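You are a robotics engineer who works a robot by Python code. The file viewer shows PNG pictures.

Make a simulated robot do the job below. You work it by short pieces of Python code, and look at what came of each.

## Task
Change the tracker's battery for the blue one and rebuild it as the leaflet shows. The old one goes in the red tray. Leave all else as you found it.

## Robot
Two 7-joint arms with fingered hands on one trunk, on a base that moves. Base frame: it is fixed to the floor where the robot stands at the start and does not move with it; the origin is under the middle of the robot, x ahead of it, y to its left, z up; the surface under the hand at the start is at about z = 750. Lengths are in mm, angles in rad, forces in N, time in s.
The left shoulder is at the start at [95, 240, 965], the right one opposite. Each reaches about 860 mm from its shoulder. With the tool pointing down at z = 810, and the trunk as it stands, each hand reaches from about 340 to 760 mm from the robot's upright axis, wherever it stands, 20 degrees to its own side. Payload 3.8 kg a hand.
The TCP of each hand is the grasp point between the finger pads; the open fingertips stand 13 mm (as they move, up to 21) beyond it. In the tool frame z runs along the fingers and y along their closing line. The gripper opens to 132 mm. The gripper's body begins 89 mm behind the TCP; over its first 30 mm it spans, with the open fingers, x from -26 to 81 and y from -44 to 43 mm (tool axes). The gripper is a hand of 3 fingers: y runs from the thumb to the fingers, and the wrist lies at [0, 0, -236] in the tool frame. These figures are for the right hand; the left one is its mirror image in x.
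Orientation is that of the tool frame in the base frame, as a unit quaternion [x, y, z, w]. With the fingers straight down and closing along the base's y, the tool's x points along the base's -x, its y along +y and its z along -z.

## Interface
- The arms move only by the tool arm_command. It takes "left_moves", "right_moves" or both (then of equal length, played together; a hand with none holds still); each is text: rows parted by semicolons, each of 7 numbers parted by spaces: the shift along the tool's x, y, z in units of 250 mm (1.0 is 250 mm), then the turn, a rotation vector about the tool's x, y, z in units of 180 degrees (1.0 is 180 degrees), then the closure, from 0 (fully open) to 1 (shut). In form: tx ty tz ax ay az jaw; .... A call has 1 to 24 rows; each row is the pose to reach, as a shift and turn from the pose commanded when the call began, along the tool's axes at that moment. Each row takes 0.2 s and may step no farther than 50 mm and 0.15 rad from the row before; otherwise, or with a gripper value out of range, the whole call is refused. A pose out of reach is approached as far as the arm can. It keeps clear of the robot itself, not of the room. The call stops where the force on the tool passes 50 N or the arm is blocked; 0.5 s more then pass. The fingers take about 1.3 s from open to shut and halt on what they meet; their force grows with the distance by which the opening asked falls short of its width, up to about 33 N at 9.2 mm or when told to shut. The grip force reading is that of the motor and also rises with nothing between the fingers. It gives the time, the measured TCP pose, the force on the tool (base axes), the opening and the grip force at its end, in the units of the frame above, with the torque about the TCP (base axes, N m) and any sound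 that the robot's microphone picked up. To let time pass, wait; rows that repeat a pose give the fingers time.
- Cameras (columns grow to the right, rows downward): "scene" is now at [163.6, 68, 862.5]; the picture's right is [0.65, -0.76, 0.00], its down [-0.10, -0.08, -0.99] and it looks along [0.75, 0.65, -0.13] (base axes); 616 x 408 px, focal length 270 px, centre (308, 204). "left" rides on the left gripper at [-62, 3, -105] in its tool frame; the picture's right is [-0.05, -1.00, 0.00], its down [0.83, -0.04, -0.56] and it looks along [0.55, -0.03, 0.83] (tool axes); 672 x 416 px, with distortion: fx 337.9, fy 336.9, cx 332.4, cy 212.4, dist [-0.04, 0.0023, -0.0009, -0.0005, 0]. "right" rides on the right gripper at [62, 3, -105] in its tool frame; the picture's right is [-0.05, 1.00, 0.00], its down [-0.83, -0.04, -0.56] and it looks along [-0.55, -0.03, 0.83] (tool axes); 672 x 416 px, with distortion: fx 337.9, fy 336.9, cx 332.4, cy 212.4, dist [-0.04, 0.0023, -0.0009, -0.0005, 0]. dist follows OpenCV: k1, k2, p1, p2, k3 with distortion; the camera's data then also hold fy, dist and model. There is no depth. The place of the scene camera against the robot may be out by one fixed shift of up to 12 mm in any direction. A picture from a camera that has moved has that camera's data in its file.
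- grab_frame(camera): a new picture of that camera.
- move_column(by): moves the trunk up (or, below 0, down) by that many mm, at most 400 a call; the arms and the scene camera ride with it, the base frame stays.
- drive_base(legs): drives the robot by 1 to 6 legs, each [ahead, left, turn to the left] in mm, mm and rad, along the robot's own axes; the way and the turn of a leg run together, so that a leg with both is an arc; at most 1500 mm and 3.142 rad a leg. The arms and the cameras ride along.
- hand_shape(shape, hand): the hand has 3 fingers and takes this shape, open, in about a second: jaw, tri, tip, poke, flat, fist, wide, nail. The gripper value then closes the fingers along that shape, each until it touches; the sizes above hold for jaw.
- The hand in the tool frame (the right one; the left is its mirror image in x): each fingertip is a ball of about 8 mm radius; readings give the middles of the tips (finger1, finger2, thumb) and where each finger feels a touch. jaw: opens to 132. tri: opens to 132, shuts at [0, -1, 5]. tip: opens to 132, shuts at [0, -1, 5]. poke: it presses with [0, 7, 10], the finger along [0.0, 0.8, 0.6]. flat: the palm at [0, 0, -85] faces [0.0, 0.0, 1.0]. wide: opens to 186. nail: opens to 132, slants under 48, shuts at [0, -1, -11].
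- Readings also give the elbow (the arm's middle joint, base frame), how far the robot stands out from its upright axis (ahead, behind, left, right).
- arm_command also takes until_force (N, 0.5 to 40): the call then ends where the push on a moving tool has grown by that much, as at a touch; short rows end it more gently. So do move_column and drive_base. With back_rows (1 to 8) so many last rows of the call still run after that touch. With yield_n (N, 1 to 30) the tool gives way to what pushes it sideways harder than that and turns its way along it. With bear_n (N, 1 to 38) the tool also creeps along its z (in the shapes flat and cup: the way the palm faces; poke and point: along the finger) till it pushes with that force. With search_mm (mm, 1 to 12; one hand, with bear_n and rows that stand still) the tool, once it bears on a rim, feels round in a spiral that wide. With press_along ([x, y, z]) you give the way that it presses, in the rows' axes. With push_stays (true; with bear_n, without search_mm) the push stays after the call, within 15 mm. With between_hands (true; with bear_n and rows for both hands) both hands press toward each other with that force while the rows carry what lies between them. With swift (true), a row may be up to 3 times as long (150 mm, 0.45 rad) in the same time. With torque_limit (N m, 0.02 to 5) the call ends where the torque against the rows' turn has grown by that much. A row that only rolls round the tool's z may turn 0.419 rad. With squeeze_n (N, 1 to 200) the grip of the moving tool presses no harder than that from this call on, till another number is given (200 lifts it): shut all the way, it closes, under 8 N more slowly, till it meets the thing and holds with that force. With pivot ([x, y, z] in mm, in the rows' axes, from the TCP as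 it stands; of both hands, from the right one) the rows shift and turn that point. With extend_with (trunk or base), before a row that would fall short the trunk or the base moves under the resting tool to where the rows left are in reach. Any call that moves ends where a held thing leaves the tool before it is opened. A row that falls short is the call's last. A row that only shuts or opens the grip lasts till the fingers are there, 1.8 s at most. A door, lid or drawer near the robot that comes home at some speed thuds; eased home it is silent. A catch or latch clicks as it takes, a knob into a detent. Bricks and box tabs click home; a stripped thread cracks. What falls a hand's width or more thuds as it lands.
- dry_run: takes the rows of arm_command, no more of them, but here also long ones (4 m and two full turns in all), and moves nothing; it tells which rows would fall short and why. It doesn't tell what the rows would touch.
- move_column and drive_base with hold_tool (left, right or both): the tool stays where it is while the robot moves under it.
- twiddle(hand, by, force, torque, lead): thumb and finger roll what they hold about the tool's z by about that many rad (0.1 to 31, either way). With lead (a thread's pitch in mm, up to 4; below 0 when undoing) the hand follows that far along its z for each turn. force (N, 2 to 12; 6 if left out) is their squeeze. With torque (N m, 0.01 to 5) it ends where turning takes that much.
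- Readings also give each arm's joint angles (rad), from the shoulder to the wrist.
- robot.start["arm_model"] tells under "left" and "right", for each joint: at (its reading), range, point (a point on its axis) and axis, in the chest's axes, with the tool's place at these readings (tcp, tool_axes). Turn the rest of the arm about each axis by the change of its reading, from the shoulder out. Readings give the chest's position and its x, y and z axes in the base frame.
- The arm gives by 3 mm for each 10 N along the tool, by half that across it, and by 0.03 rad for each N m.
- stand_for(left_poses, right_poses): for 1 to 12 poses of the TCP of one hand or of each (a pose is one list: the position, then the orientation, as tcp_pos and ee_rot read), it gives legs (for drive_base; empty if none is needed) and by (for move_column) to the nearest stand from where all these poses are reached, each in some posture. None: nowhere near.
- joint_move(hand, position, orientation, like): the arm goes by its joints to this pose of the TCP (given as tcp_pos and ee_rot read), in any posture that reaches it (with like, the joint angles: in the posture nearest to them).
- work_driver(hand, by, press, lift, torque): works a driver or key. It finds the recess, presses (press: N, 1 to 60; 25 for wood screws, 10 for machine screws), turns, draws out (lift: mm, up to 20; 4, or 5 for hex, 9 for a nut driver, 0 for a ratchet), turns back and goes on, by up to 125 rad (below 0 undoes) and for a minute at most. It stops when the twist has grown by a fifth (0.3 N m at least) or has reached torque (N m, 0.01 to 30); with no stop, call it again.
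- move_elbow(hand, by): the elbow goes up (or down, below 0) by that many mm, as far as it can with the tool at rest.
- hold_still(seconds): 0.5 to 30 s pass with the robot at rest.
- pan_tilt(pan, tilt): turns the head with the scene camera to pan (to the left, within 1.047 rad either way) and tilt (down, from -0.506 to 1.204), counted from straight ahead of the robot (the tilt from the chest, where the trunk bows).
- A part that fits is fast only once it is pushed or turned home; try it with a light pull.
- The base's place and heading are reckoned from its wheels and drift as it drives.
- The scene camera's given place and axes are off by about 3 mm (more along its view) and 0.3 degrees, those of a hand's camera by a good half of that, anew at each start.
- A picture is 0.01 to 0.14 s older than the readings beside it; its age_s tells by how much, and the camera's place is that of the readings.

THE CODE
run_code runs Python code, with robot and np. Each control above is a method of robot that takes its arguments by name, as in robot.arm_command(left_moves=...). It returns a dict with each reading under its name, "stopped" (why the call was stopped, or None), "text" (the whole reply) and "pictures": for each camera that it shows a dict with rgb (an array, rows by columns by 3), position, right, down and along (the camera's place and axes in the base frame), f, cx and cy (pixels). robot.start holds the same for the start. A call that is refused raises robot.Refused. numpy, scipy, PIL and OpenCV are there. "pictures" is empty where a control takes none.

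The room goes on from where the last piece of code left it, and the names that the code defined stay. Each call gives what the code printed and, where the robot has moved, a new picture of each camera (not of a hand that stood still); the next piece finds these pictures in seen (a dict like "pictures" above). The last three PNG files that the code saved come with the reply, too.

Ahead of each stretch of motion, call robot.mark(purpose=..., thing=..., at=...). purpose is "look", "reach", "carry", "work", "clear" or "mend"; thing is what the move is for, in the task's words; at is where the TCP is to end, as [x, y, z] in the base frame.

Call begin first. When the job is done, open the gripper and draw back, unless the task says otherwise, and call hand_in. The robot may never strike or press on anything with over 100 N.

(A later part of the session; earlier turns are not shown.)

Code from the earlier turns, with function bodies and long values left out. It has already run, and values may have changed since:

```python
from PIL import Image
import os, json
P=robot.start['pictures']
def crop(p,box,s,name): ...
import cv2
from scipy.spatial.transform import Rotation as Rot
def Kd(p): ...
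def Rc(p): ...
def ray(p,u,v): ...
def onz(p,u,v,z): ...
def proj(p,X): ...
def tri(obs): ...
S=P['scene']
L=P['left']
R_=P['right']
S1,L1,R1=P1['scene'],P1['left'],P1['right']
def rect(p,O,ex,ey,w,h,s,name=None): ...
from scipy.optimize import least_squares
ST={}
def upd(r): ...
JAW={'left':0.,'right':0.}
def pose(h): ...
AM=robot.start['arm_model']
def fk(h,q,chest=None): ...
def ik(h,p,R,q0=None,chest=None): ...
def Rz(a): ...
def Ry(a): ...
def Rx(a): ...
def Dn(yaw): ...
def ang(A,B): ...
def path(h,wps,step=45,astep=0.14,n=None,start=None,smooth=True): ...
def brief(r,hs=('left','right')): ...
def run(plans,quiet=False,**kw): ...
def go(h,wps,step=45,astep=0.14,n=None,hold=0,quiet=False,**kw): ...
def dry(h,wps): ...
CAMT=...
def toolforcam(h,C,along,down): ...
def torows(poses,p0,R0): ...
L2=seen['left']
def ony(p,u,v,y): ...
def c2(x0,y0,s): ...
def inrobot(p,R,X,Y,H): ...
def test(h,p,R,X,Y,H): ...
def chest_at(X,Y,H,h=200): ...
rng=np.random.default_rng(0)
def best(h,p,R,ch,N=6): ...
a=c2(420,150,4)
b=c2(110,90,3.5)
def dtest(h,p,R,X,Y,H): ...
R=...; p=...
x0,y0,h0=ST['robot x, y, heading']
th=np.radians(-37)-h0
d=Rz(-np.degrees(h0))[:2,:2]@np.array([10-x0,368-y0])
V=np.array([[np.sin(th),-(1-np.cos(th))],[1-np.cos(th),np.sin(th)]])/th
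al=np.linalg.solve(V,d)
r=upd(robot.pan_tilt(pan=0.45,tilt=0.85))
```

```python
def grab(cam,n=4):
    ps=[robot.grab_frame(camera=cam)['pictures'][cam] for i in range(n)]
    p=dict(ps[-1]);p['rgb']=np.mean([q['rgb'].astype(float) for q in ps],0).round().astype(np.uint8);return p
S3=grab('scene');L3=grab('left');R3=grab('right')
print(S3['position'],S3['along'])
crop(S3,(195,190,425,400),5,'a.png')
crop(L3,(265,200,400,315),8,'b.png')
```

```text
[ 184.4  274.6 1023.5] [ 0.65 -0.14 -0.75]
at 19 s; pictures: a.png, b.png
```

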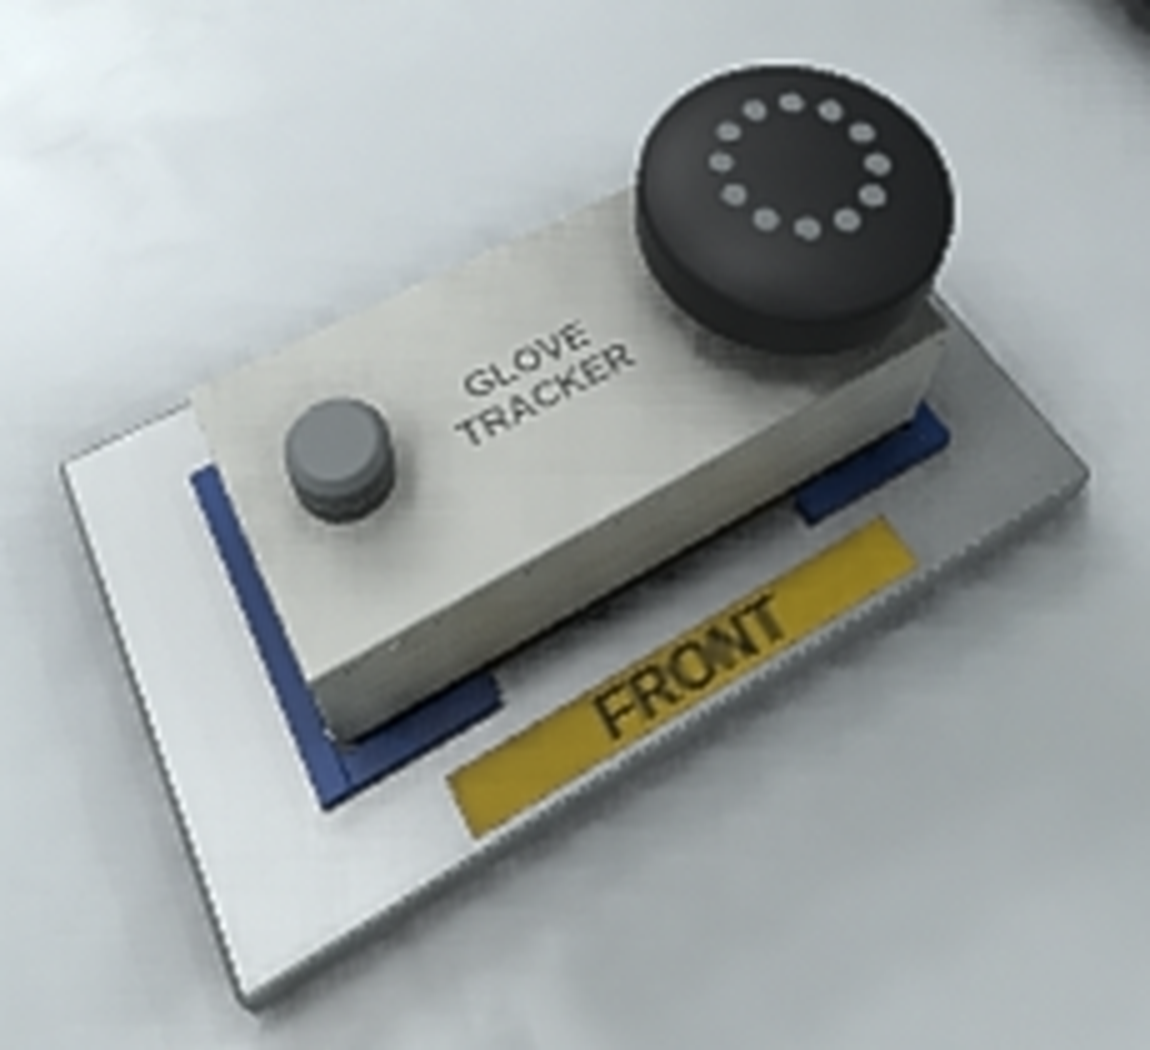

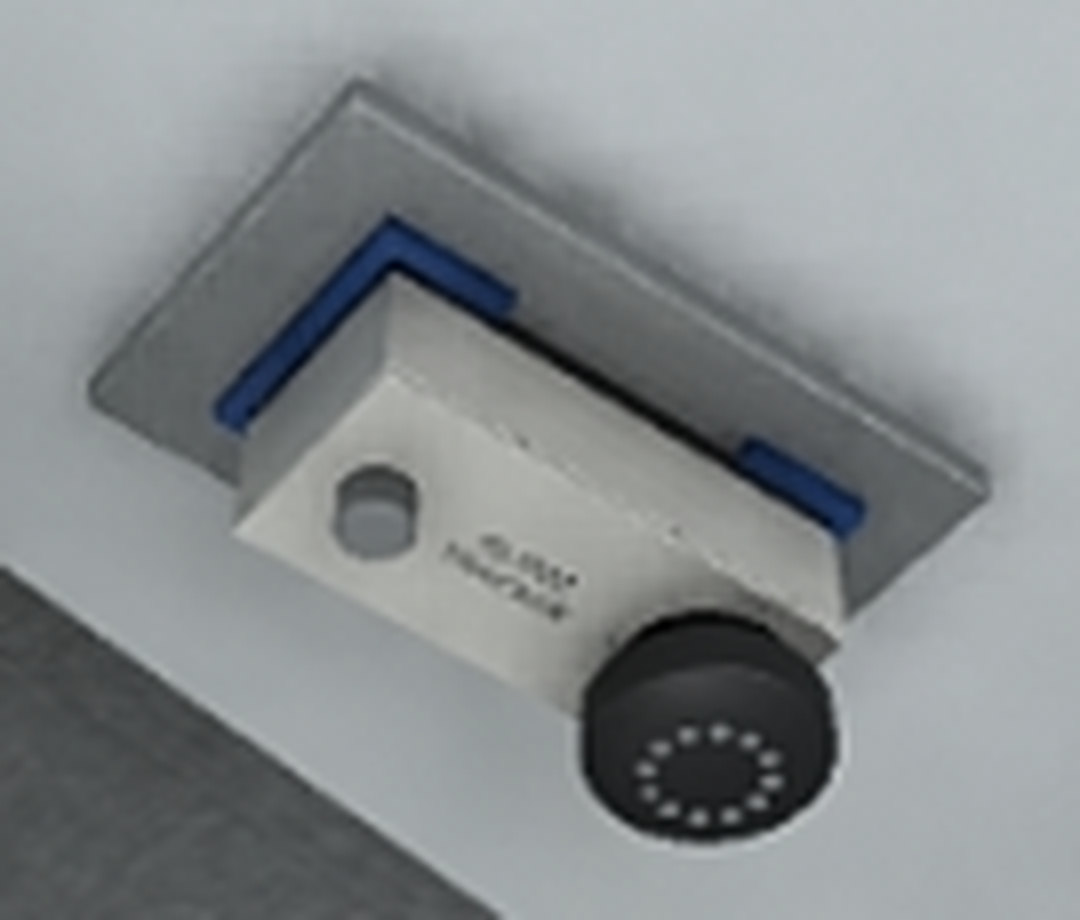

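```python
def cv(x0,y0,s,d): return {k:((x0+(u+.5)/s-.5),(y0+(v+.5)/s-.5)) for k,(u,v) in d.items()}
V=[('S',S,0,cv(110,110,4,dict(ctFL=(255,513),ctFR=(793,585),cbFR=(795,780),cbFL=(265,648),blFL=(222,692),blFR=(812,828),blBR=(926,675),plFL=(70,735),plFR=(915,962),plBR=(1044,686),cap=(411,437),puck=(763,386)))),
('S3',S3,1,cv(195,190,5,dict(ctFL=(309,682),ctBL=(190,392),ctFR=(947,332),cbFL=(341,745),blFL=(326,800),blBL=(192,476),blFR=(949,432),plFL=(244,998),plBL=(62,466),plFR=(1088,470),cap=(336,443),puck=(799,163)))),
('L3',L3,1,cv(265,200,8,dict(ctBL=(388,376),ctFL=(233,531),ctBR=(842,643),cbBL=(398,272),plBL=(354,90),plFL=(88,395),plBR=(990,492),blBL=(390,225),blBR=(863,513),blFL=(215,413),cap=(376,526),puck=(709,775)))),
('L',L,0,cv(410,80,5,dict(ctBL=(330,541),ctFL=(336,778),ctBR=(1036,397),cbBL=(268,462),cbBR=(912,320),plBL=(103,363),plFL=(147,766),plBR=(1053,148),blBL=(222,435),blBR=(936,274),blFL=(242,700),cap=(447,680),puck=(1015,632)))),
('L2',L2,0,cv(285,100,8,dict(ctBL=(582,402),ctFL=(272,477),cbBL=(568,322),cbFL=(277,399),plBL=(667,122),plFL=(108,270),plBR=(840,938),plFR=(362,1038),blBL=(596,280),blFL=(233,368),blBR=(738,890),cap=(450,563),puck=(570,1025))))]
def mpt(k,d):
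    if k=='cap': return np.array([-d[10],0,d[11]])
    if k=='puck': return np.array([d[10],0,d[12]])
    su=1 if k[3]=='R' else -1;sv=1 if k[2]=='B' else -1
    l,w,z={'ct':d[0:3],'cb':(d[0],d[1],d[3]),'pl':d[4:7],'bl':d[7:10]}[k[:2]]
    return np.array([su*l/2,sv*w/2,z])
def tw(T,x): return np.array([T[0],T[1],0])+Rz(T[2]-90)@np.array(x,float)
def pert(p,e):
    q=dict(p);R=Rc(p)@Rot.from_rotvec(np.array(e[3:])/1000).as_matrix();q['position']=p['position']+Rc(p)@e[:3];q['right'],q['down'],q['along']=R.T;return q
def res(x):
    d=x[:13];T=[x[13:16],x[16:19]];out=[]
    eL=x[19:25]
    for i,(n,p,f,o) in enumerate(V):
        e=x[25+6*i:31+6*i];sc=n[0]=='S'
        q=pert(p,e+(0 if sc else eL))
        for k,uv in o.items(): out+=list((proj(q,tw(T[f],mpt(k,d)))[0]-uv)/0.4)
        out+=list(e/([8,8,8,6,6,6] if sc else [1,1,1,2,2,2]))
    out+=list(eL/[2,2,2,3,3,3]);return np.array(out)
x0=np.r_[133,57,806,770,188,108,761,146,70,766,46,818,838,303,261,17,303,261,17,np.zeros(36)]
s=least_squares(res,x0);x=s.x;print(np.sqrt(np.mean(s.fun**2)))
print('cover',x[:4],'plate',x[4:7],'blue',x[7:10],'half,cap,puck',x[10:13]);print(x[13:19]);print(x[19:].reshape(-1,6))
TT=x[16:19].copy();DM=x[:13].copy()
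S0c=pert(S,x[25:31]);S3c=pert(S3,x[31:37])
# puck and cap profile from the low view
a=c2(110,110,4)
def onplane(p,u,v,P0,n):
    r=ray(p,u,v);o=np.array(p['position']);return o+r*((np.array(P0)-o)@n)/(r@n)
pc=tw(x[13:16],[DM[10],0,820]);n=pc-S0c['position'];n[2]=0;n/=np.linalg.norm(n)
for uv in [(621,427),(621,478),(907,427),(907,478),(657,505),(657,535),(872,505),(872,535),(763,374)]:
    X=onplane(S0c,*a(*uv),pc,n);print(uv,np.linalg.norm((X-pc)[:2]).round(1),X[2].round(1))
pc=tw(x[13:16],[-DM[10],0,820]);n=pc-S0c['position'];n[2]=0;n/=np.linalg.norm(n)
for uv in [(371,445),(451,445),(372,485),(452,485)]:
    X=onplane(S0c,*a(*uv),pc,n);print(uv,np.linalg.norm((X-pc)[:2]).round(1),X[2].round(1))
```

```text
1.1309129289254276
cover [129.78  58.04 806.92 772.03] plate [189.65 108.5  760.27] blue [142.7   70.23 766.34] half,cap,puck [ 46.41 819.23 837.54]
[303.98 260.75  17.79 302.52 254.08  17.45]
[[  1.05   0.08   1.25  -1.02  -0.25  -1.7 ]
 [ -6.17  -5.9   -3.35  -8.24  -0.43  -3.01]
 [ -5.53  -2.52 -10.67  -7.15  -0.17   2.96]
 [  0.11   0.1   -0.07  -1.12   0.55  -0.19]
 [ -0.01  -0.29   0.58   1.15  -0.96  -1.21]
 [  0.17   0.21  -0.2   -0.49   0.3    0.65]]
(621, 427) 29.5 829.0
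(621, 478) 29.7 818.4
(907, 427) 28.7 828.9
(907, 478) 28.9 818.2
(657, 505) 22.4 812.7
(657, 535) 22.5 806.4
(872, 505) 21.8 812.6
(872, 535) 21.8 806.2
(763, 374) 0.7 839.8
(371, 445) 8.9 818.2
(451, 445) 9.0 817.1
(372, 485) 9.1 808.6
(452, 485) 8.9 807.2
at 19 s; pictures: none, as the robot has not moved
```

```python
def W(u,v,z): return tw(TT,[u,v,z])
YR=TT[2]-90; YL=TT[2]+90
pk=W(46.4,0,885)
wps=[(pk+[15,-20,80],Dn(YR+8),0.25),(pk,Dn(YR),0.33)]
d=dry('right',wps+[(W(46.4,0,828),Dn(YR))])
if 'fall short' not in d['text']:
    robot.mark(purpose="reach",thing="tracker's black puck",at=W(46.4,0,830).tolist())
    r=go('right',wps);print(r['right_fingertips'])
```

```text
every row is in reach
right fingertips at the last pose, as now bent (base frame): [[384.0, 243.0, 822.0], [391.0, 220.0, 823.0], [245.0, 187.0, 823.0]]
t=21.3 stopped=None
 right p=[316.6 208.8 884.4] z=[0.004, -0.005, -1.0] yaw=-72.8 F=[-1.3, -0.4, 0.6] T=[-0.02, 0.0, 0.02] w=91.6 ff=0.0 q=[ 1.62  0.39 -1.42  1.8   1.46 -1.44  0.79]
  | right joints allow a turn about the tool's z of: [2.269, -3.665]
[[12.0, 52.8, 5.0], [-11.1, 53.0, 5.5], [0.2, -53.7, 4.3]]
at 21 s; pictures: scene, right
```

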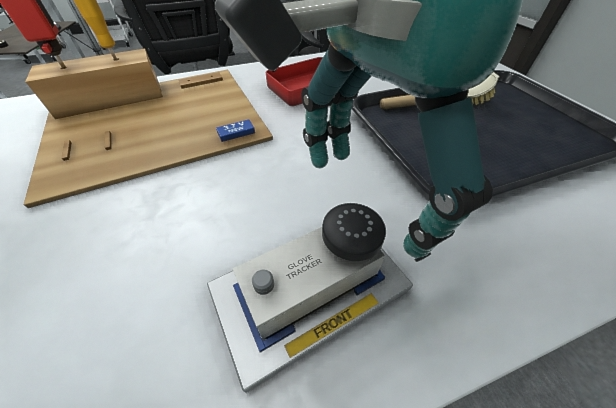

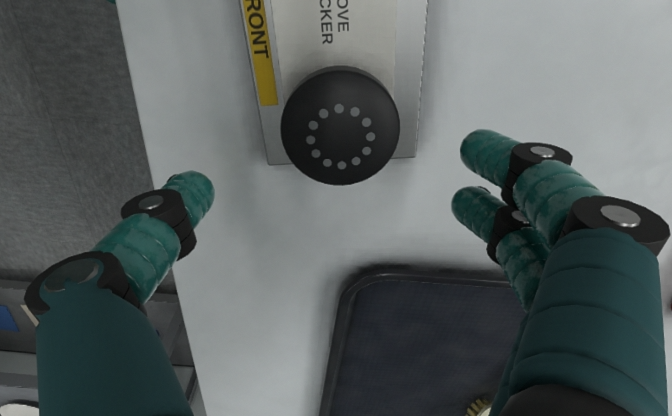

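```python
from PIL import ImageDraw
def circ(c,r,n=48):
    t=np.linspace(0,2*np.pi,n+1);return np.array(c)+np.stack([r*np.cos(t),r*np.sin(t),0*t],1)
def rectw(l,w,z,T=None,u0=0,v0=0,n=12):
    c=[(-1,-1),(1,-1),(1,1),(-1,1),(-1,-1)];T=TT if T is None else T
    return np.array([tw(T,[u0+l/2*(a[0]+(b[0]-a[0])*t),v0+w/2*(a[1]+(b[1]-a[1])*t),z]) for a,b in zip(c,c[1:]) for t in np.linspace(0,1,n)])
def tips(h):
    p,R=pose(h);return [p+R@np.array(t) for t in ST[h+'_fingertips']]
def ball(p,c,r=8):
    a=c-p['position'];a/=np.linalg.norm(a);e1=np.cross(a,[0,0,1.]);e1/=np.linalg.norm(e1);e2=np.cross(a,e1);t=np.linspace(0,2*np.pi,33)
    return c+r*(np.cos(t)[:,None]*e1+np.sin(t)[:,None]*e2)
def show(p,box,s,name,lines=(),gain=1,gamma=1):
    rgb=p['rgb']
    if gain!=1 or gamma!=1: rgb=np.clip(255*(rgb/255.*gain)**gamma,0,255).astype(np.uint8)
    im=Image.fromarray(rgb).crop(box);im=im.resize((int(im.width*s),int(im.height*s)),Image.BICUBIC);d=ImageDraw.Draw(im)
    cols=['red','lime','cyan','yellow','magenta','orange']
    for i,l in enumerate(lines):
        uv=(proj(p,l)-box[:2]+.5)*s-.5
        if len(uv)==1: u,v=uv[0];d.line([u-7,v,u+7,v],fill=cols[i%6]);d.line([u,v-7,u,v+7],fill=cols[i%6])
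        else: d.line([tuple(q) for q in uv],fill=cols[i%6],width=1)
    im.save(name)
R4=grab('right');S4=grab('scene')
show(R4,(150,0,530,250),4,'a.png',[rectw(130,58,807),rectw(189.6,108.5,760.3),circ(W(46.4,0,829),29),circ(W(46.4,0,837.5),14.5)]+[ball(R4,t) for t in tips('right')])
S4c=pert(S4,x[31:37])
show(S4c,(280,110,460,280),5,'b.png',[rectw(130,58,807),circ(W(46.4,0,829),29)]+[ball(S4c,t) for t in tips('right')])
```

```text
at 21 s; pictures: a.png, b.png
```

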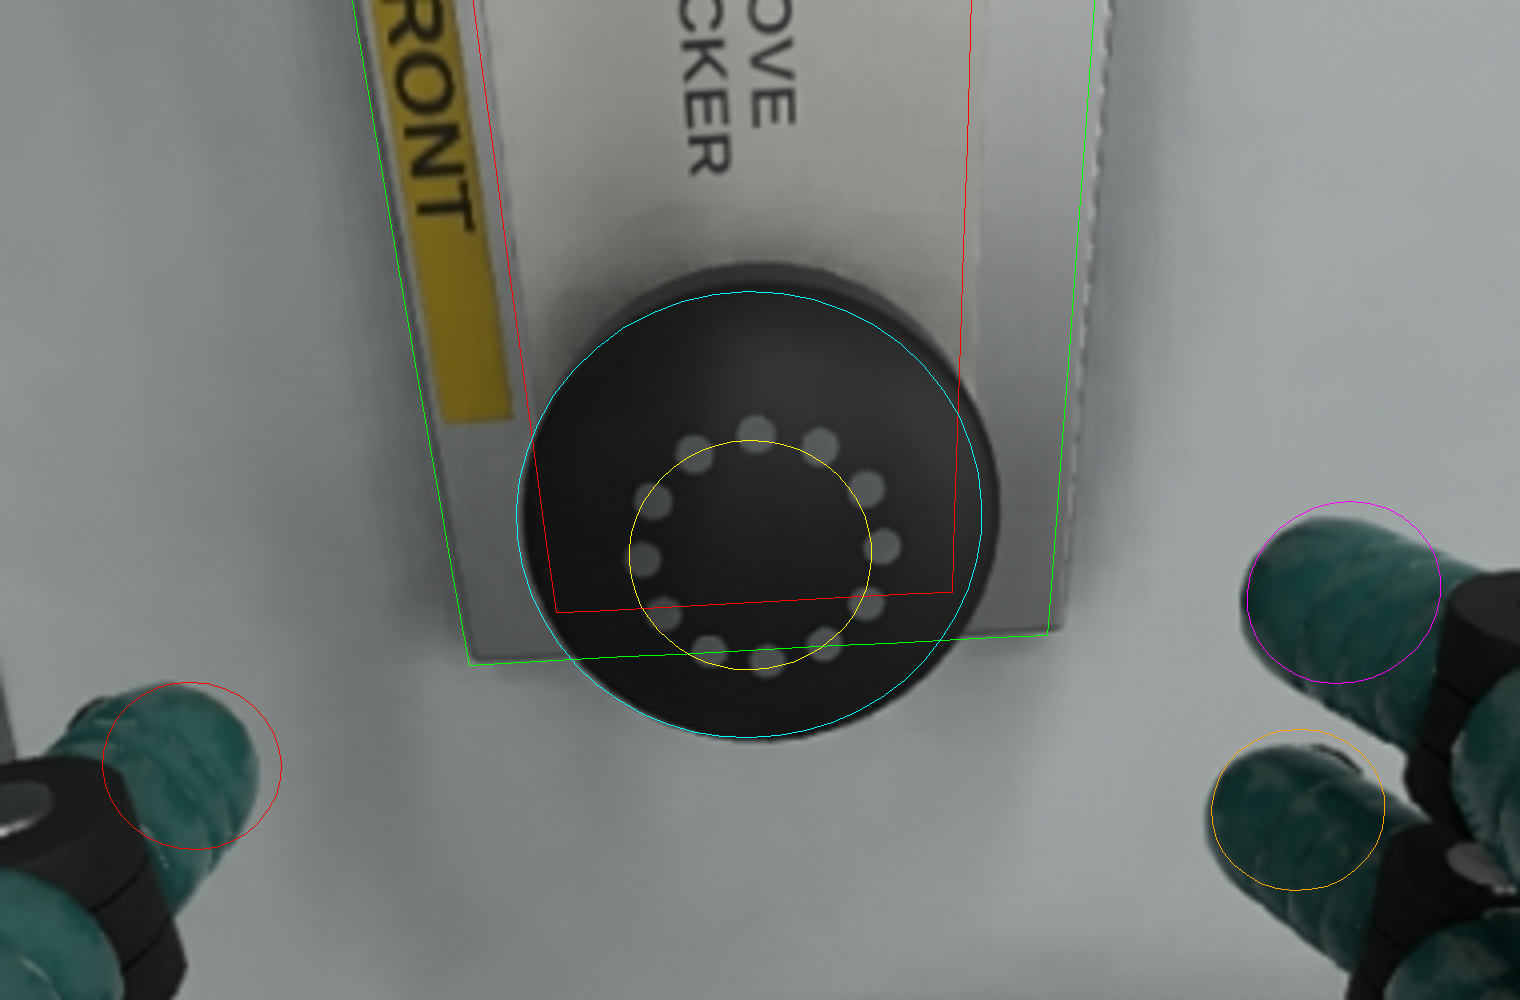

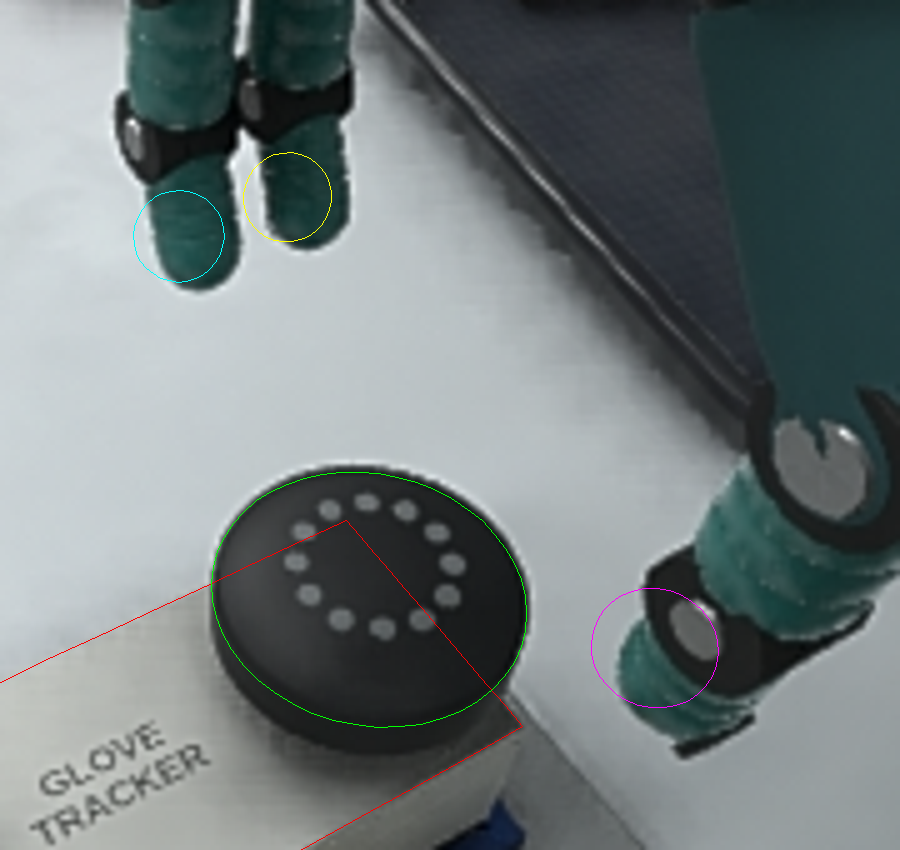

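```python
print(S3['position'],S4['position'],np.degrees(ang(Rc(S3),Rc(S4))))
def shift(A,B,box):
    a=cv2.cvtColor(A['rgb'],cv2.COLOR_RGB2GRAY).astype(np.float32)[box[1]:box[3],box[0]:box[2]];b=cv2.cvtColor(B['rgb'],cv2.COLOR_RGB2GRAY).astype(np.float32)[box[1]:box[3],box[0]:box[2]]
    M=np.eye(2,3,dtype=np.float32);c,M=cv2.findTransformECC(a,b,M,cv2.MOTION_TRANSLATION);return M[:,2],c
print(shift(S3,S4,(230,250,390,370)),shift(S3,S4,(30,100,270,200)))
for h,p in (('right',R4),):
    t,R=pose(h);print(R.T@(p['position']-t));print(np.round(R.T@Rc(p),4).tolist())
for h,p in P.items():
    if h!='scene':
        t=np.array(robot.start[h+'_tcp_pos']);R=Rot.from_quat(robot.start[h+'_ee_rot']).as_matrix();print(R.T@(p['position']-t));print(np.round(R.T@Rc(p),4).tolist())
t,R=pose('right')
def tipsat(rd,h):
    t=np.array(rd[h+'_tcp_pos']);R=Rot.from_quat(rd[h+'_ee_rot']).as_matrix();return [t+R@np.array(k) for k in rd[h+'_fingertips']]
show(R_,(80,100,620,290),3,'a.png',[ball(R_,k) for k in tipsat(robot.start,'right')])
show(L,(60,100,600,290),3,'b.png',[ball(L,k) for k in tipsat(robot.start,'left')])
```

```text
[ 184.4  274.6 1023.5] [ 184.4  274.7 1023.4] 0.010657846308499638
(array([0.05, 0.05], dtype=float32), 0.995734471342844) (array([-0.01, -0.01], dtype=float32), 0.9992036034337534)
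[  61.46    0.85 -107.17]
[[-0.0523, -0.8328, -0.5511], [0.9986, -0.0438, -0.0287], [-0.0002, -0.5519, 0.8339]]
[  62.09    3.9  -105.42]
[[-0.0541, -0.8313, -0.5533], [0.9985, -0.0454, -0.0294], [-0.0007, -0.554, 0.8325]]
[ -61.52    2.16 -106.68]
[[-0.0526, 0.8301, 0.5552], [-0.9986, -0.0438, -0.0292], [0.0001, -0.5559, 0.8312]]
at 21 s; pictures: a.png, b.png
```

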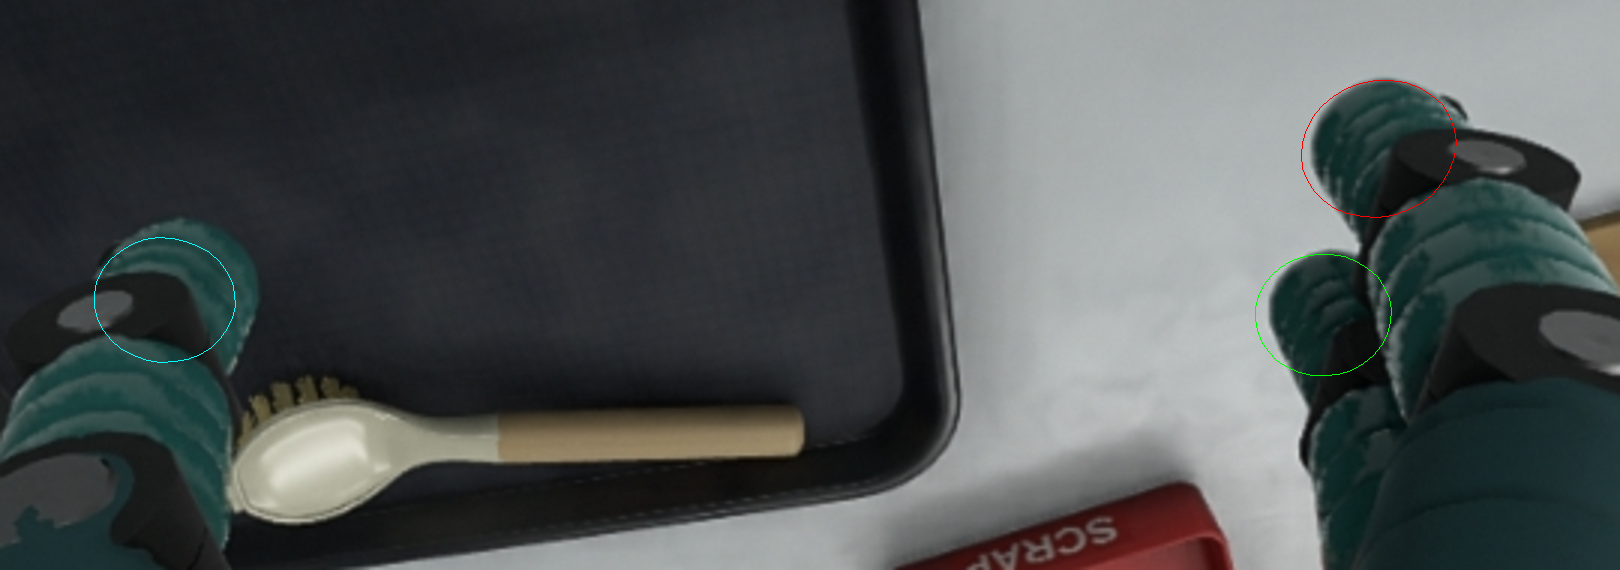

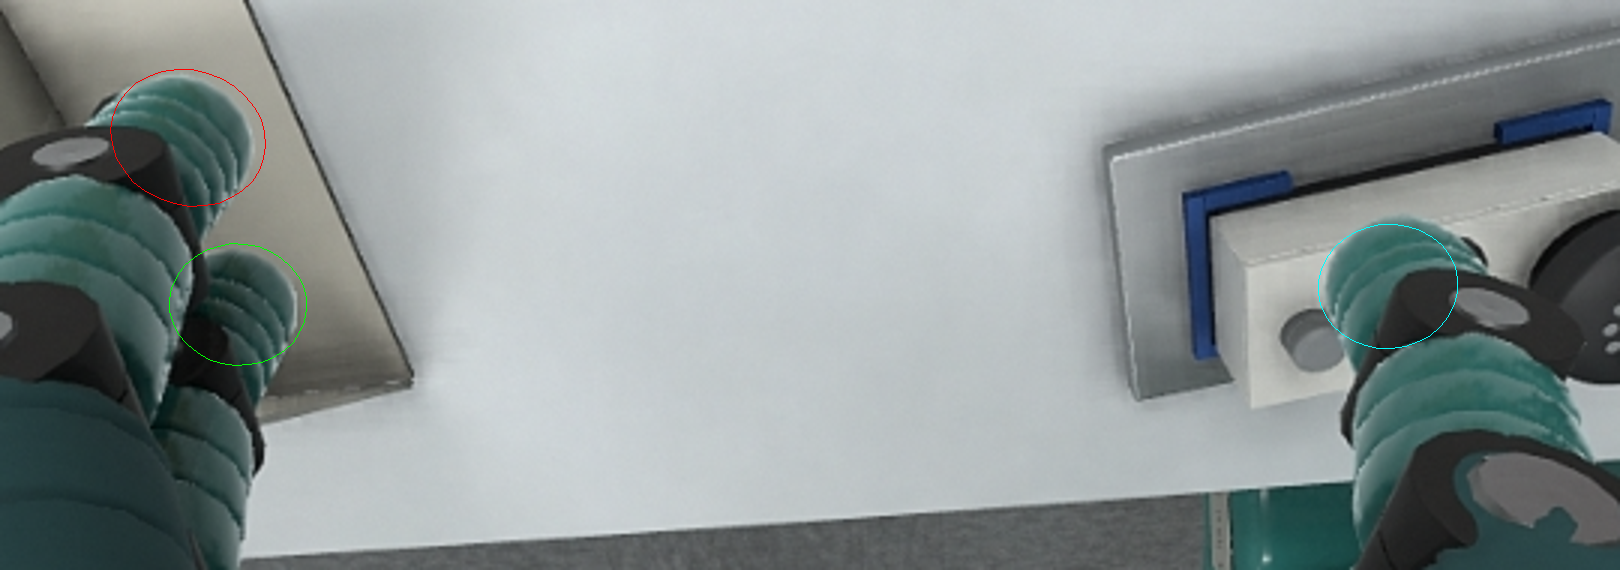

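```python
g=robot.grab_frame(camera='left');print(g.keys());print(g['text'])
L4=g['pictures']['left'];print(L3['position'],L4['position'],np.degrees(ang(Rc(L3),Rc(L4))),ST['left_tcp_pos'])
import glob
for f in sorted(glob.glob('pics/*_left.json'))+sorted(glob.glob('pics/*_right.json')):
    j=json.load(open(f));print(f,j['position'],j['along'])
for h in('left','right'):
    print(fk(h,ST[h+'_joint angles'])[0],ST[h+'_tcp_pos'])
```

```text
dict_keys(['stopped', 'text', 'taken', 'pictures'])
taken
[ 545.1  607.7 1254.2] [ 545.   607.8 1254.5] 0.0372524558771889 [510.3, 557.3, 1150.0]
pics/000_left.json [463.2, 477.4, 1087.7] [-0.5534, -0.0319, -0.8323]
pics/001_left.json [463.2, 477.4, 1087.7] [-0.5534, -0.0319, -0.8323]
pics/004_left.json [463.2, 477.4, 1087.7] [-0.5534, -0.0319, -0.8323]
pics/007_left.json [464.7, 478.2, 1286.2] [-0.5546, -0.0303, -0.8315]
pics/010_left.json [464.7, 478.2, 1286.2] [-0.5546, -0.0303, -0.8315]
pics/014_left.json [73.3, 754.8, 1030.3] [0.8474, 0.1817, -0.4988]
pics/015_left.json [73.3, 754.8, 1030.3] [0.8474, 0.1817, -0.4988]
pics/016_left.json [73.3, 754.8, 1030.3] [0.8474, 0.1817, -0.4988]
pics/017_left.json [73.3, 754.8, 1030.3] [0.8474, 0.1817, -0.4988]
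pics/018_left.json [73.3, 754.8, 1030.3] [0.8474, 0.1817, -0.4988]
pics/019_left.json [73.3, 754.8, 1030.3] [0.8474, 0.1817, -0.4988]
pics/022_left.json [266.9, 521.9, 1254.5] [0.0253, -0.554, -0.8322]
pics/043_left.json [266.9, 521.9, 1254.5] [0.0253, -0.554, -0.8322]
pics/057_left.json [266.9, 521.9, 1254.5] [0.0253, -0.554, -0.8322]
pics/071_left.json [266.9, 521.9, 1254.5] [0.0253, -0.554, -0.8322]
pics/074_left.json [545.1, 607.7, 1254.2] [-0.3144, -0.4539, -0.8337]
pics/079_left.json [545.1, 607.7, 1254.2] [-0.3144, -0.4539, -0.8337]
pics/080_left.json [545.1, 607.7, 1254.2] [-0.3144, -0.4539, -0.8337]
pics/081_left.json [545.1, 607.7, 1254.2] [-0.3144, -0.4539, -0.8337]
pics/082_left.json [545.1, 607.7, 1254.2] [-0.3144, -0.4539, -0.8337]
pics/089_left.json [545.0, 607.8, 1254.5] [-0.314, -0.4542, -0.8337]
pics/098_left.json [545.0, 607.8, 1254.5] [-0.314, -0.4542, -0.8337]
pics/000_right.json [374.4, 49.7, 1085.8] [0.5549, -0.0293, -0.8313]
pics/001_right.json [374.4, 49.7, 1085.8] [0.5549, -0.0293, -0.8313]
pics/004_right.json [374.4, 49.7, 1085.8] [0.5549, -0.0293, -0.8313]
pics/007_right.json [375.3, 47.4, 1285.5] [0.5577, -0.0296, -0.8296]
pics/010_right.json [375.3, 47.4, 1285.5] [0.5577, -0.0296, -0.8296]
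pics/014_right.json [375.3, 47.3, 1286.0] [0.5583, -0.0295, -0.8292]
pics/022_right.json [375.2, 47.6, 1285.9] [0.5584, -0.0298, -0.8291]
pics/043_right.json [375.2, 47.6, 1285.9] [0.5584, -0.0298, -0.8291]
pics/057_right.json [375.2, 47.6, 1285.9] [0.5584, -0.0298, -0.8291]
pics/071_right.json [375.2, 47.6, 1285.9] [0.5584, -0.0298, -0.8291]
pics/074_right.json [339.2, 167.3, 1285.7] [0.4217, -0.3657, -0.8297]
pics/083_right.json [339.2, 167.3, 1285.7] [0.4217, -0.3657, -0.8297]
pics/084_right.json [339.2, 167.3, 1285.7] [0.4217, -0.3657, -0.8297]
pics/085_right.json [339.2, 167.3, 1285.7] [0.4217, -0.3657, -0.8297]
pics/086_right.json [339.2, 167.3, 1285.7] [0.4217, -0.3657, -0.8297]
pics/089_right.json [298.8, 268.3, 991.2] [0.139, -0.5391, -0.8306]
pics/090_right.json [298.8, 268.3, 991.2] [0.139, -0.5391, -0.8306]
pics/091_right.json [298.8, 268.3, 991.2] [0.139, -0.5391, -0.8306]
pics/092_right.json [298.8, 268.3, 991.2] [0.139, -0.5391, -0.8306]
pics/093_right.json [298.8, 268.3, 991.2] [0.139, -0.5391, -0.8306]
[ 509.39  558.6  1149.77] [510.3, 557.3, 1150.0]
[315.29 209.13 885.26] [316.6, 208.8, 884.4]
at 21 s; pictures: none, as the robot has not moved
```

```python
XS={'left':[],'right':[]}
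def addsample(h,rd,p):
    t=np.array(rd[h+'_tcp_pos']);R=Rot.from_quat(rd[h+'_ee_rot']).as_matrix();XS[h].append((R.T@(p['position']-t),R.T@Rc(p)))
addsample('left',robot.start,L);addsample('right',robot.start,R_);addsample('right',ST,R4);addsample('left',ST,L4)
def Xg(h):
    n=len(XS[h]);t=(np.sum([a for a,b in XS[h]],0)+6*CAMT[h][0])/(n+6);t=np.clip(t,CAMT[h][0]-.5,CAMT[h][0]+.5)
    return t,Rot.from_matrix([b for a,b in XS[h]]).mean().as_matrix()
CAM={'left':L4,'right':R4}
def toolof(h,p):
    t,Rx_=Xg(h);R=Rc(p)@Rx_.T;return p['position']-R@t,R
def pose(h): return toolof(h,CAM[h])
LOG=[]
def upd(r):
    old={h:ST.get(h+'_tcp_pos') for h in('left','right')}
    for k,v in r.items():
        if k not in('pictures','text'): ST[k]=v
    for h in('left','right'):
        p=r.get('pictures',{}).get(h) or robot.grab_frame(camera=h)['pictures'][h]
        CAM[h]=p
        if h+'_tcp_pos' in r and r[h+'_tcp_pos']!=old[h] and np.linalg.norm(toolof(h,p)[0]-r[h+'_tcp_pos'])<4: addsample(h,r,p)
    return r
def toT(X): return Rz(90-TT[2])@(np.array(X,float)-[TT[0],TT[1],0])
def brief(r,hs=('left','right')):
    s='t=%s stopped=%s'%(r.get('t'),r.get('stopped'))
    for h in hs:
        p,R=pose(h);yaw=np.degrees(np.arctan2(-R[1,0],-R[0,0]))
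        s+='\n %s p=%s uvz=%s z=%s yaw=%.2f F=%s T=%s w=%s ff=%s q=%s tips=%s'%(h,p,toT(p),np.round(R[:,2],3).tolist(),yaw,r[h+'_wrist_force'],r[h+'_ft_torque'],r[h+'_grip_width'],r[h+'_finger_force'],np.array(r[h+'_joint angles']),r[h+'_fingertips'])
    known=set(robot.start.keys())
    for l in r['text'].split('\n'):
        k=l.split(':')[0]
        if k not in known and 'joints allow' not in k: s+='\n  | '+l
    print(s)
print(pose('right'),toT(pose('right')[0]))
robot.mark(purpose="reach",thing="tracker's black puck",at=W(46,1,828).tolist())
r=go('right',[(W(46,1,828.5),Dn(YR),0.42)],step=25,until_force=6)
if not r['stopped']:
    r=go('right',[(None,None,0.75)],squeeze_n=15)
```

```text
(array([314.83, 207.89, 886.16]), array([[-0.3 ,  0.95,  0.  ],
       [ 0.95,  0.3 , -0.  ],
       [-0.  ,  0.  , -1.  ]])) [ 47.75  -2.11 886.16]
t=24.1 stopped=None
 right p=[319.41 212.11 827.97] uvz=[ 45.1    3.53 827.97] z=[0.002, -0.004, -1.0] yaw=-72.59 F=[0.1, -0.6, -0.1] T=[0.03, 0.0, 0.01] w=76.0 ff=0.1 q=[ 1.55  0.33 -1.51  1.73  1.36 -1.36  0.77] tips=[[12.2, 46.0, 4.8], [-12.4, 46.5, 4.4], [-0.2, -47.2, 4.1]]
t=25.3 stopped=None
 right p=[318.76 211.75 827.36] uvz=[ 45.25   2.81 827.36] z=[0.001, -0.006, -1.0] yaw=-72.49 F=[-1.3, 0.1, 0.7] T=[-0.05, 0.08, 0.03] w=51.0 ff=14.8 q=[ 1.54  0.33 -1.51  1.73  1.36 -1.36  0.77] tips=[[12.0, 33.2, 5.4], [-11.6, 32.0, 5.3], [-0.1, -35.7, 3.6]]
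  | left_mean force: [0.1, 0.0, 0.05]
  | right_mean force: [-0.76, -0.48, 0.12]
  | right_touch: [[10.1, 27.7, 3.4], [-8.8, 27.1, 5.6], [0.7, -28.7, 3.4]]
at 25 s; pictures: scene, right
```

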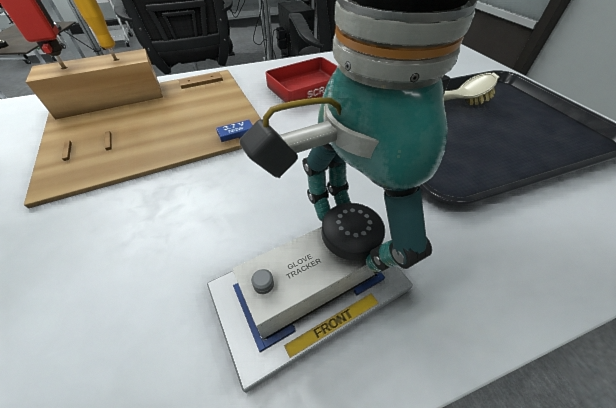

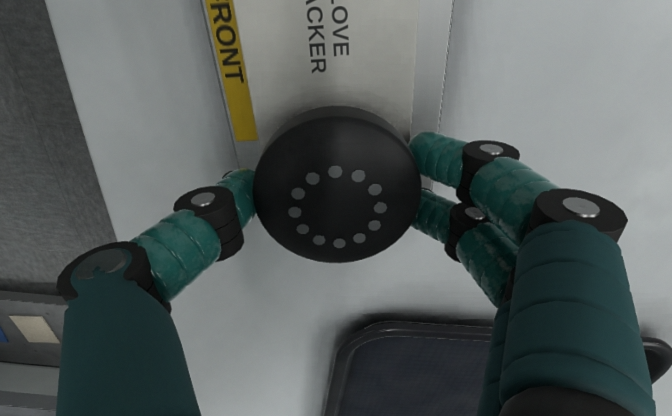

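```python
CMD={h:pose(h) for h in('left','right')}
CMD['right']=(W(45.0,3.2,828.0),Dn(YR))
def sync(h,a=1.):
    p,R=pose(h);cp,cR=CMD[h]
    CMD[h]=(cp+a*(p-cp),cR@Rot.from_rotvec(a*Rot.from_matrix(cR.T@R).as_rotvec()).as_matrix())
def run(plans,quiet=False,alpha=0.3,**kw):
    N=max(len(v) for v in plans.values())
    plans={h:list(v)+[v[-1]]*(N-len(v)) for h,v in plans.items()}
    i=0;k=int(np.ceil(N/24)); sz=int(np.ceil(N/k))
    while i<N:
        args={h+'_moves':torows(v[i:i+sz],*CMD[h]) for h,v in plans.items()}
        r=upd(robot.arm_command(**args,**kw))
        for h,v in plans.items():
            e=v[min(i+sz,N)-1];JAW[h]=e[2];CMD[h]=(e[0],e[1])
        i+=sz
        if r['stopped']: break
        if i<N and any(np.linalg.norm(pose(h)[0]-CMD[h][0])>8 for h in plans): print('FELL SHORT');break
    for h in plans:
        err=toT(pose(h)[0])-toT(CMD[h][0])
        if not quiet: print(h,'meas-cmd',err,'deg %.2f'%np.degrees(ang(pose(h)[1],CMD[h][1])))
        if r['stopped'] or 'bear_n' in kw or 'yield_n' in kw or np.linalg.norm(err)>8: sync(h)
        elif np.linalg.norm(r[h+'_wrist_force'])<4: sync(h,alpha)
    if not quiet: brief(r,tuple(plans))
    return r
def plan(h,wps,step=45,astep=0.14,n=None,hold=0):
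    ps=path(h,wps,step,astep,n,start=CMD[h]);return ps+[ps[-1]]*hold
def go(h,wps,step=45,astep=0.14,n=None,hold=0,quiet=False,**kw):
    return run({h:plan(h,wps,step,astep,n,hold)},quiet=quiet,**kw)
def cp(h,du=0,dv=0,dz=0): return CMD[h][0]+Rz(TT[2]-90)@np.array([du,dv,dz],float)
PUCK_ON=pose('right');Rpk0=grab('right');Spk0=grab('scene')
robot.mark(purpose="work",thing="tracker's black puck",at=cp('right',dz=10).tolist())
r=go('right',[(cp('right',dz=10),)],step=3,hold=2,until_force=6)
Spk1=grab('scene');print(shift(Spk0,Spk1,(240,262,330,340)))
show(Spk1,(220,170,440,370),5,'a.png')
```

```text
right meas-cmd [ 1.25  0.22 -1.27] deg 0.50
t=26.7 stopped=None
 right p=[319.66 210.98 836.73] uvz=[ 46.25   3.42 836.73] z=[0.002, -0.008, -1.0] yaw=-72.52 F=[-0.6, 0.6, -2.0] T=[-0.06, -0.02, 0.07] w=50.1 ff=14.9 q=[ 1.56  0.34 -1.49  1.74  1.38 -1.38  0.77] tips=[[12.0, 33.2, 5.4], [-11.6, 32.0, 5.3], [-0.1, -35.7, 3.6]]
  | left_mean force: [0.14, 0.23, 0.27]
  | right_mean force: [-0.57, -0.47, -2.06]
  | right_touch: [[10.0, 28.2, 6.0], [-8.7, 27.0, 3.6], [1.0, -28.3, 4.4]]
(array([ 0.7 , -1.55], dtype=float32), 0.957181819605226)
at 27 s; pictures: scene, right, a.png
```

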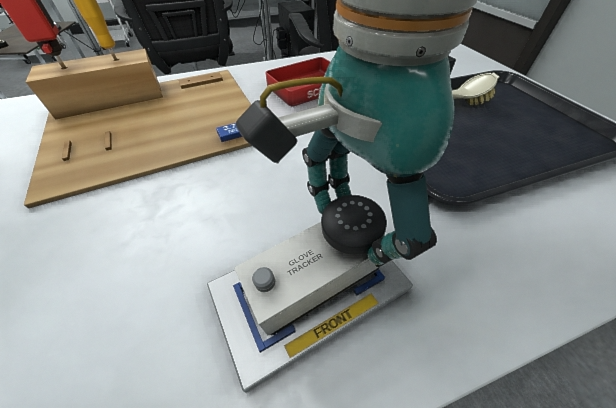

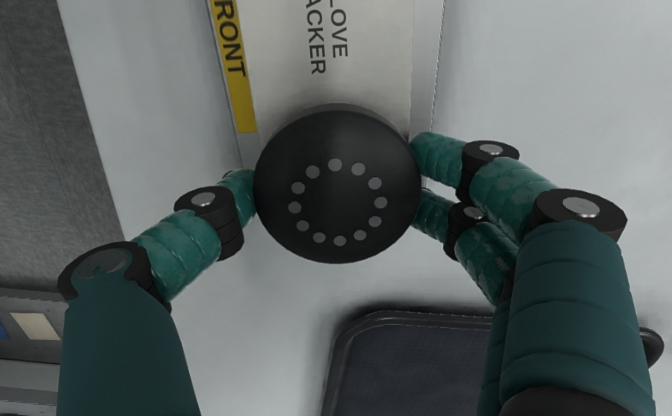

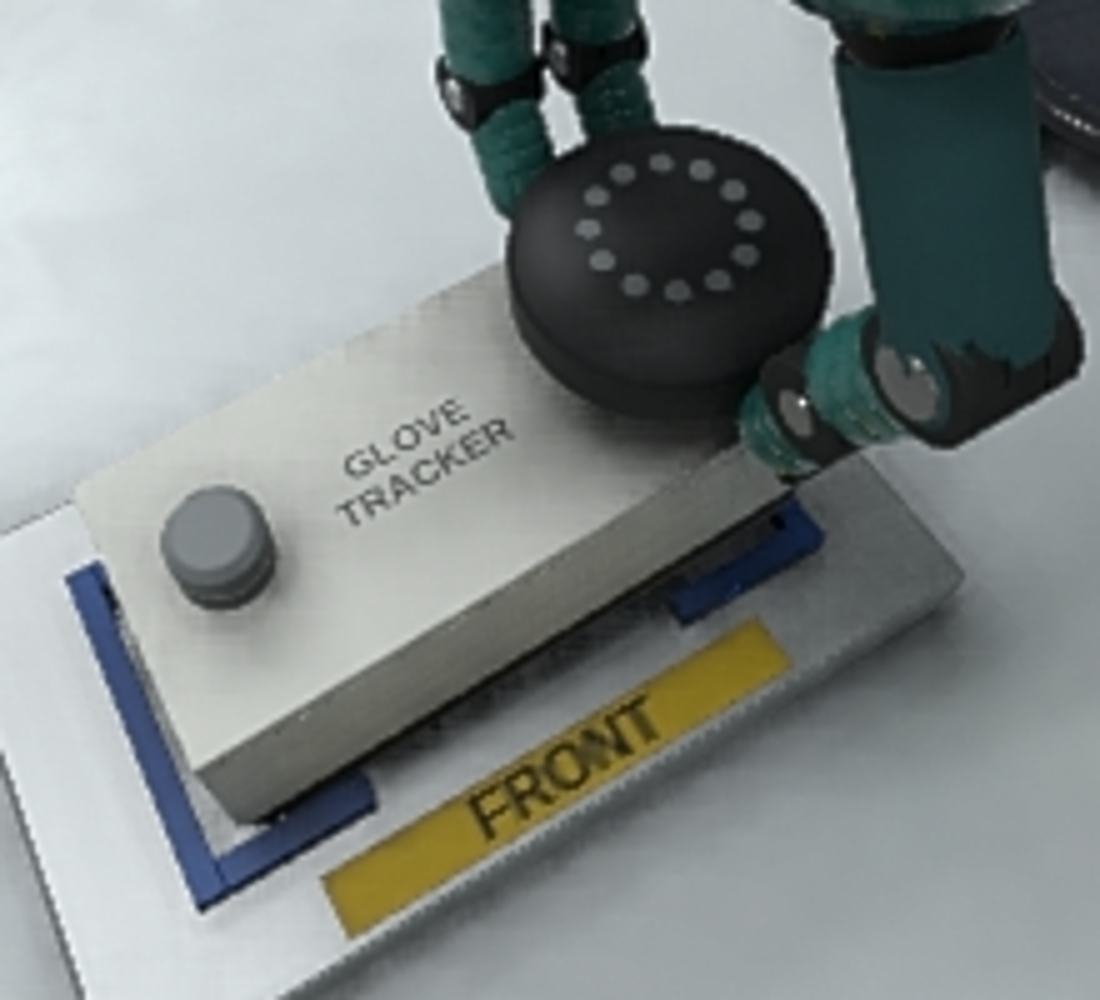

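```python
robot.mark(purpose="work",thing="tracker",at=W(44.6,2.6,827).tolist())
r=go('right',[(W(43.8,2.6,833),Dn(YR)),(W(44.2,2.6,826.5),Dn(YR))],step=3,hold=2,until_force=6)
Spk2=grab('scene');print(shift(Spk0,Spk2,(240,262,330,340)),shift(S3,Spk2,(240,262,330,340)))
show(Spk2,(220,170,440,370),5,'a.png')
def tiltu(R,deg):
    "lean the fingers toward +u by deg"
    v=Rz(TT[2])[:,0];return Rot.from_rotvec(v*np.radians(-deg)*(1 if np.cross(v,[0,0,-1.])@(Rz(TT[2]-90)[:,0])<0 else -1)).as_matrix()@R
RLh=tiltu(Dn(YL),50);print(Rz(90-TT[2])@RLh)
pLh=W(-5,2,791)-RLh[:,2]*4.5
wps=[(W(-190,60,960),tiltu(Dn(YL-15),35),0.2),(pLh-RLh[:,2]*60+[0,0,15],RLh,0.33),(pLh,RLh,0.33)]
dry('left',wps)
```

```text
right meas-cmd [ 0.28 -0.4   4.78] deg 0.49
t=28.2 stopped=stopped in row 5 (right hand): the force on the tool changed by as much as was asked; the commanded pose now lies on the row's line, as far along as the tool got
 right p=[317.95 212.31 831.28] uvz=[ 44.48   2.2  831.28] z=[-0.006, 0.003, -1.0] yaw=-72.27 F=[-0.1, -0.7, 1.6] T=[-0.05, 0.07, 0.08] w=49.1 ff=15.2 q=[ 1.55  0.34 -1.5   1.73  1.38 -1.37  0.76] tips=[[12.0, 33.2, 5.4], [-11.8, 30.8, 5.0], [-0.4, -34.1, 4.1]]
  | right_touch: [[10.4, 27.7, 2.4], [-11.4, 27.8, 5.3], [0.9, -27.5, 3.8]]
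  | stopped in row 5 (right hand): the force on the tool changed by as much as was asked; the commanded pose now lies on the row's line, as far along as the tool got
(array([0.08, 0.55], dtype=float32), 0.9851635464998556) (array([-0.14,  0.29], dtype=float32), 0.9790168169876664)
[[ 0.64  0.    0.77]
 [ 0.   -1.    0.  ]
 [ 0.77 -0.   -0.64]]
left hand would fall short: row 4, 5, 6, 7, 8, 9, 10, 11, 12, 13 (row 4: joint 2, 4 at its end (1 is at the shoulder); short by 30.0 mm and 0.087 rad; another posture of the arm reaches the last pose; with extend_with the robot looks for a place from which the rows are in reach)
left fingertips at the last pose, as now bent (base frame): [[230.0, 245.0, 782.0], [235.0, 230.0, 800.0], [375.0, 283.0, 792.0]]
at 28 s; pictures: scene, right, a.png
```

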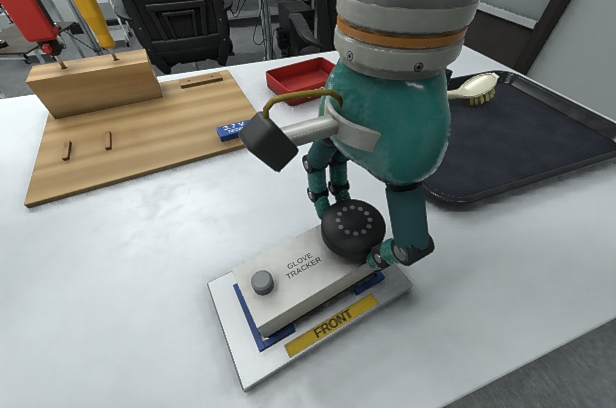

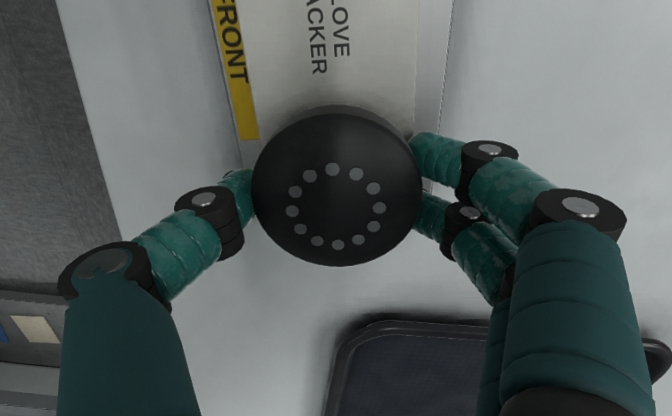

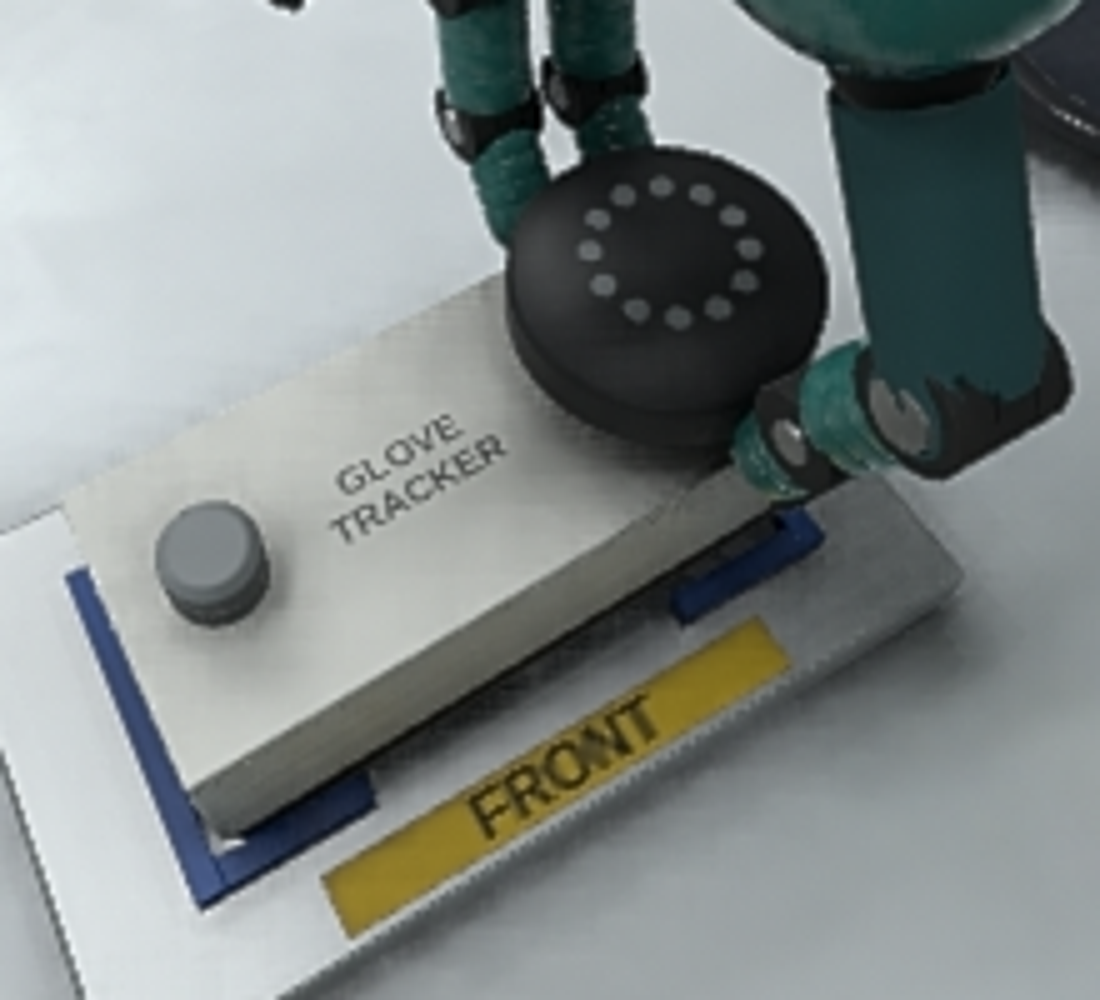

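```python
robot.mark(purpose="mend",thing="tracker",at=W(44.6,2.6,827).tolist())
r=go('right',[(W(41.6,2.6,832),Dn(YR)),(W(41.8,2.6,830),Dn(YR)),(W(44.2,2.7,827),Dn(YR))],step=1.5,hold=2,until_force=8)
Spk2=grab('scene');print(shift(Spk0,Spk2,(240,262,330,340)),shift(S3,Spk2,(240,262,330,340)))
show(Spk2,(220,170,440,370),5,'a.png')
```

```text
right meas-cmd [-2.11 -0.79  4.06] deg 0.27
t=30.2 stopped=stopped in row 7 (right hand): the force on the tool changed by as much as was asked; the commanded pose now lies on the row's line, as far along as the tool got
 right p=[316.96 214.49 831.06] uvz=[ 42.09   1.91 831.06] z=[-0.005, -0.001, -1.0] yaw=-72.52 F=[-0.6, -1.1, 0.8] T=[0.0, 0.08, 0.03] w=49.0 ff=15.0 q=[ 1.55  0.33 -1.5   1.74  1.37 -1.37  0.77] tips=[[12.0, 33.2, 5.4], [-11.8, 30.8, 5.0], [-0.4, -34.1, 4.1]]
  | right_touch: [[11.7, 28.6, 1.8], [-11.3, 27.9, 6.5], [0.6, -27.3, 2.5]]
  | stopped in row 7 (right hand): the force on the tool changed by as much as was asked; the commanded pose now lies on the row's line, as far along as the tool got
(array([-0.82,  1.04], dtype=float32), 0.9747498862712809) (array([-1.03,  0.74], dtype=float32), 0.9695815058852223)
at 30 s; pictures: scene, a.png
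```

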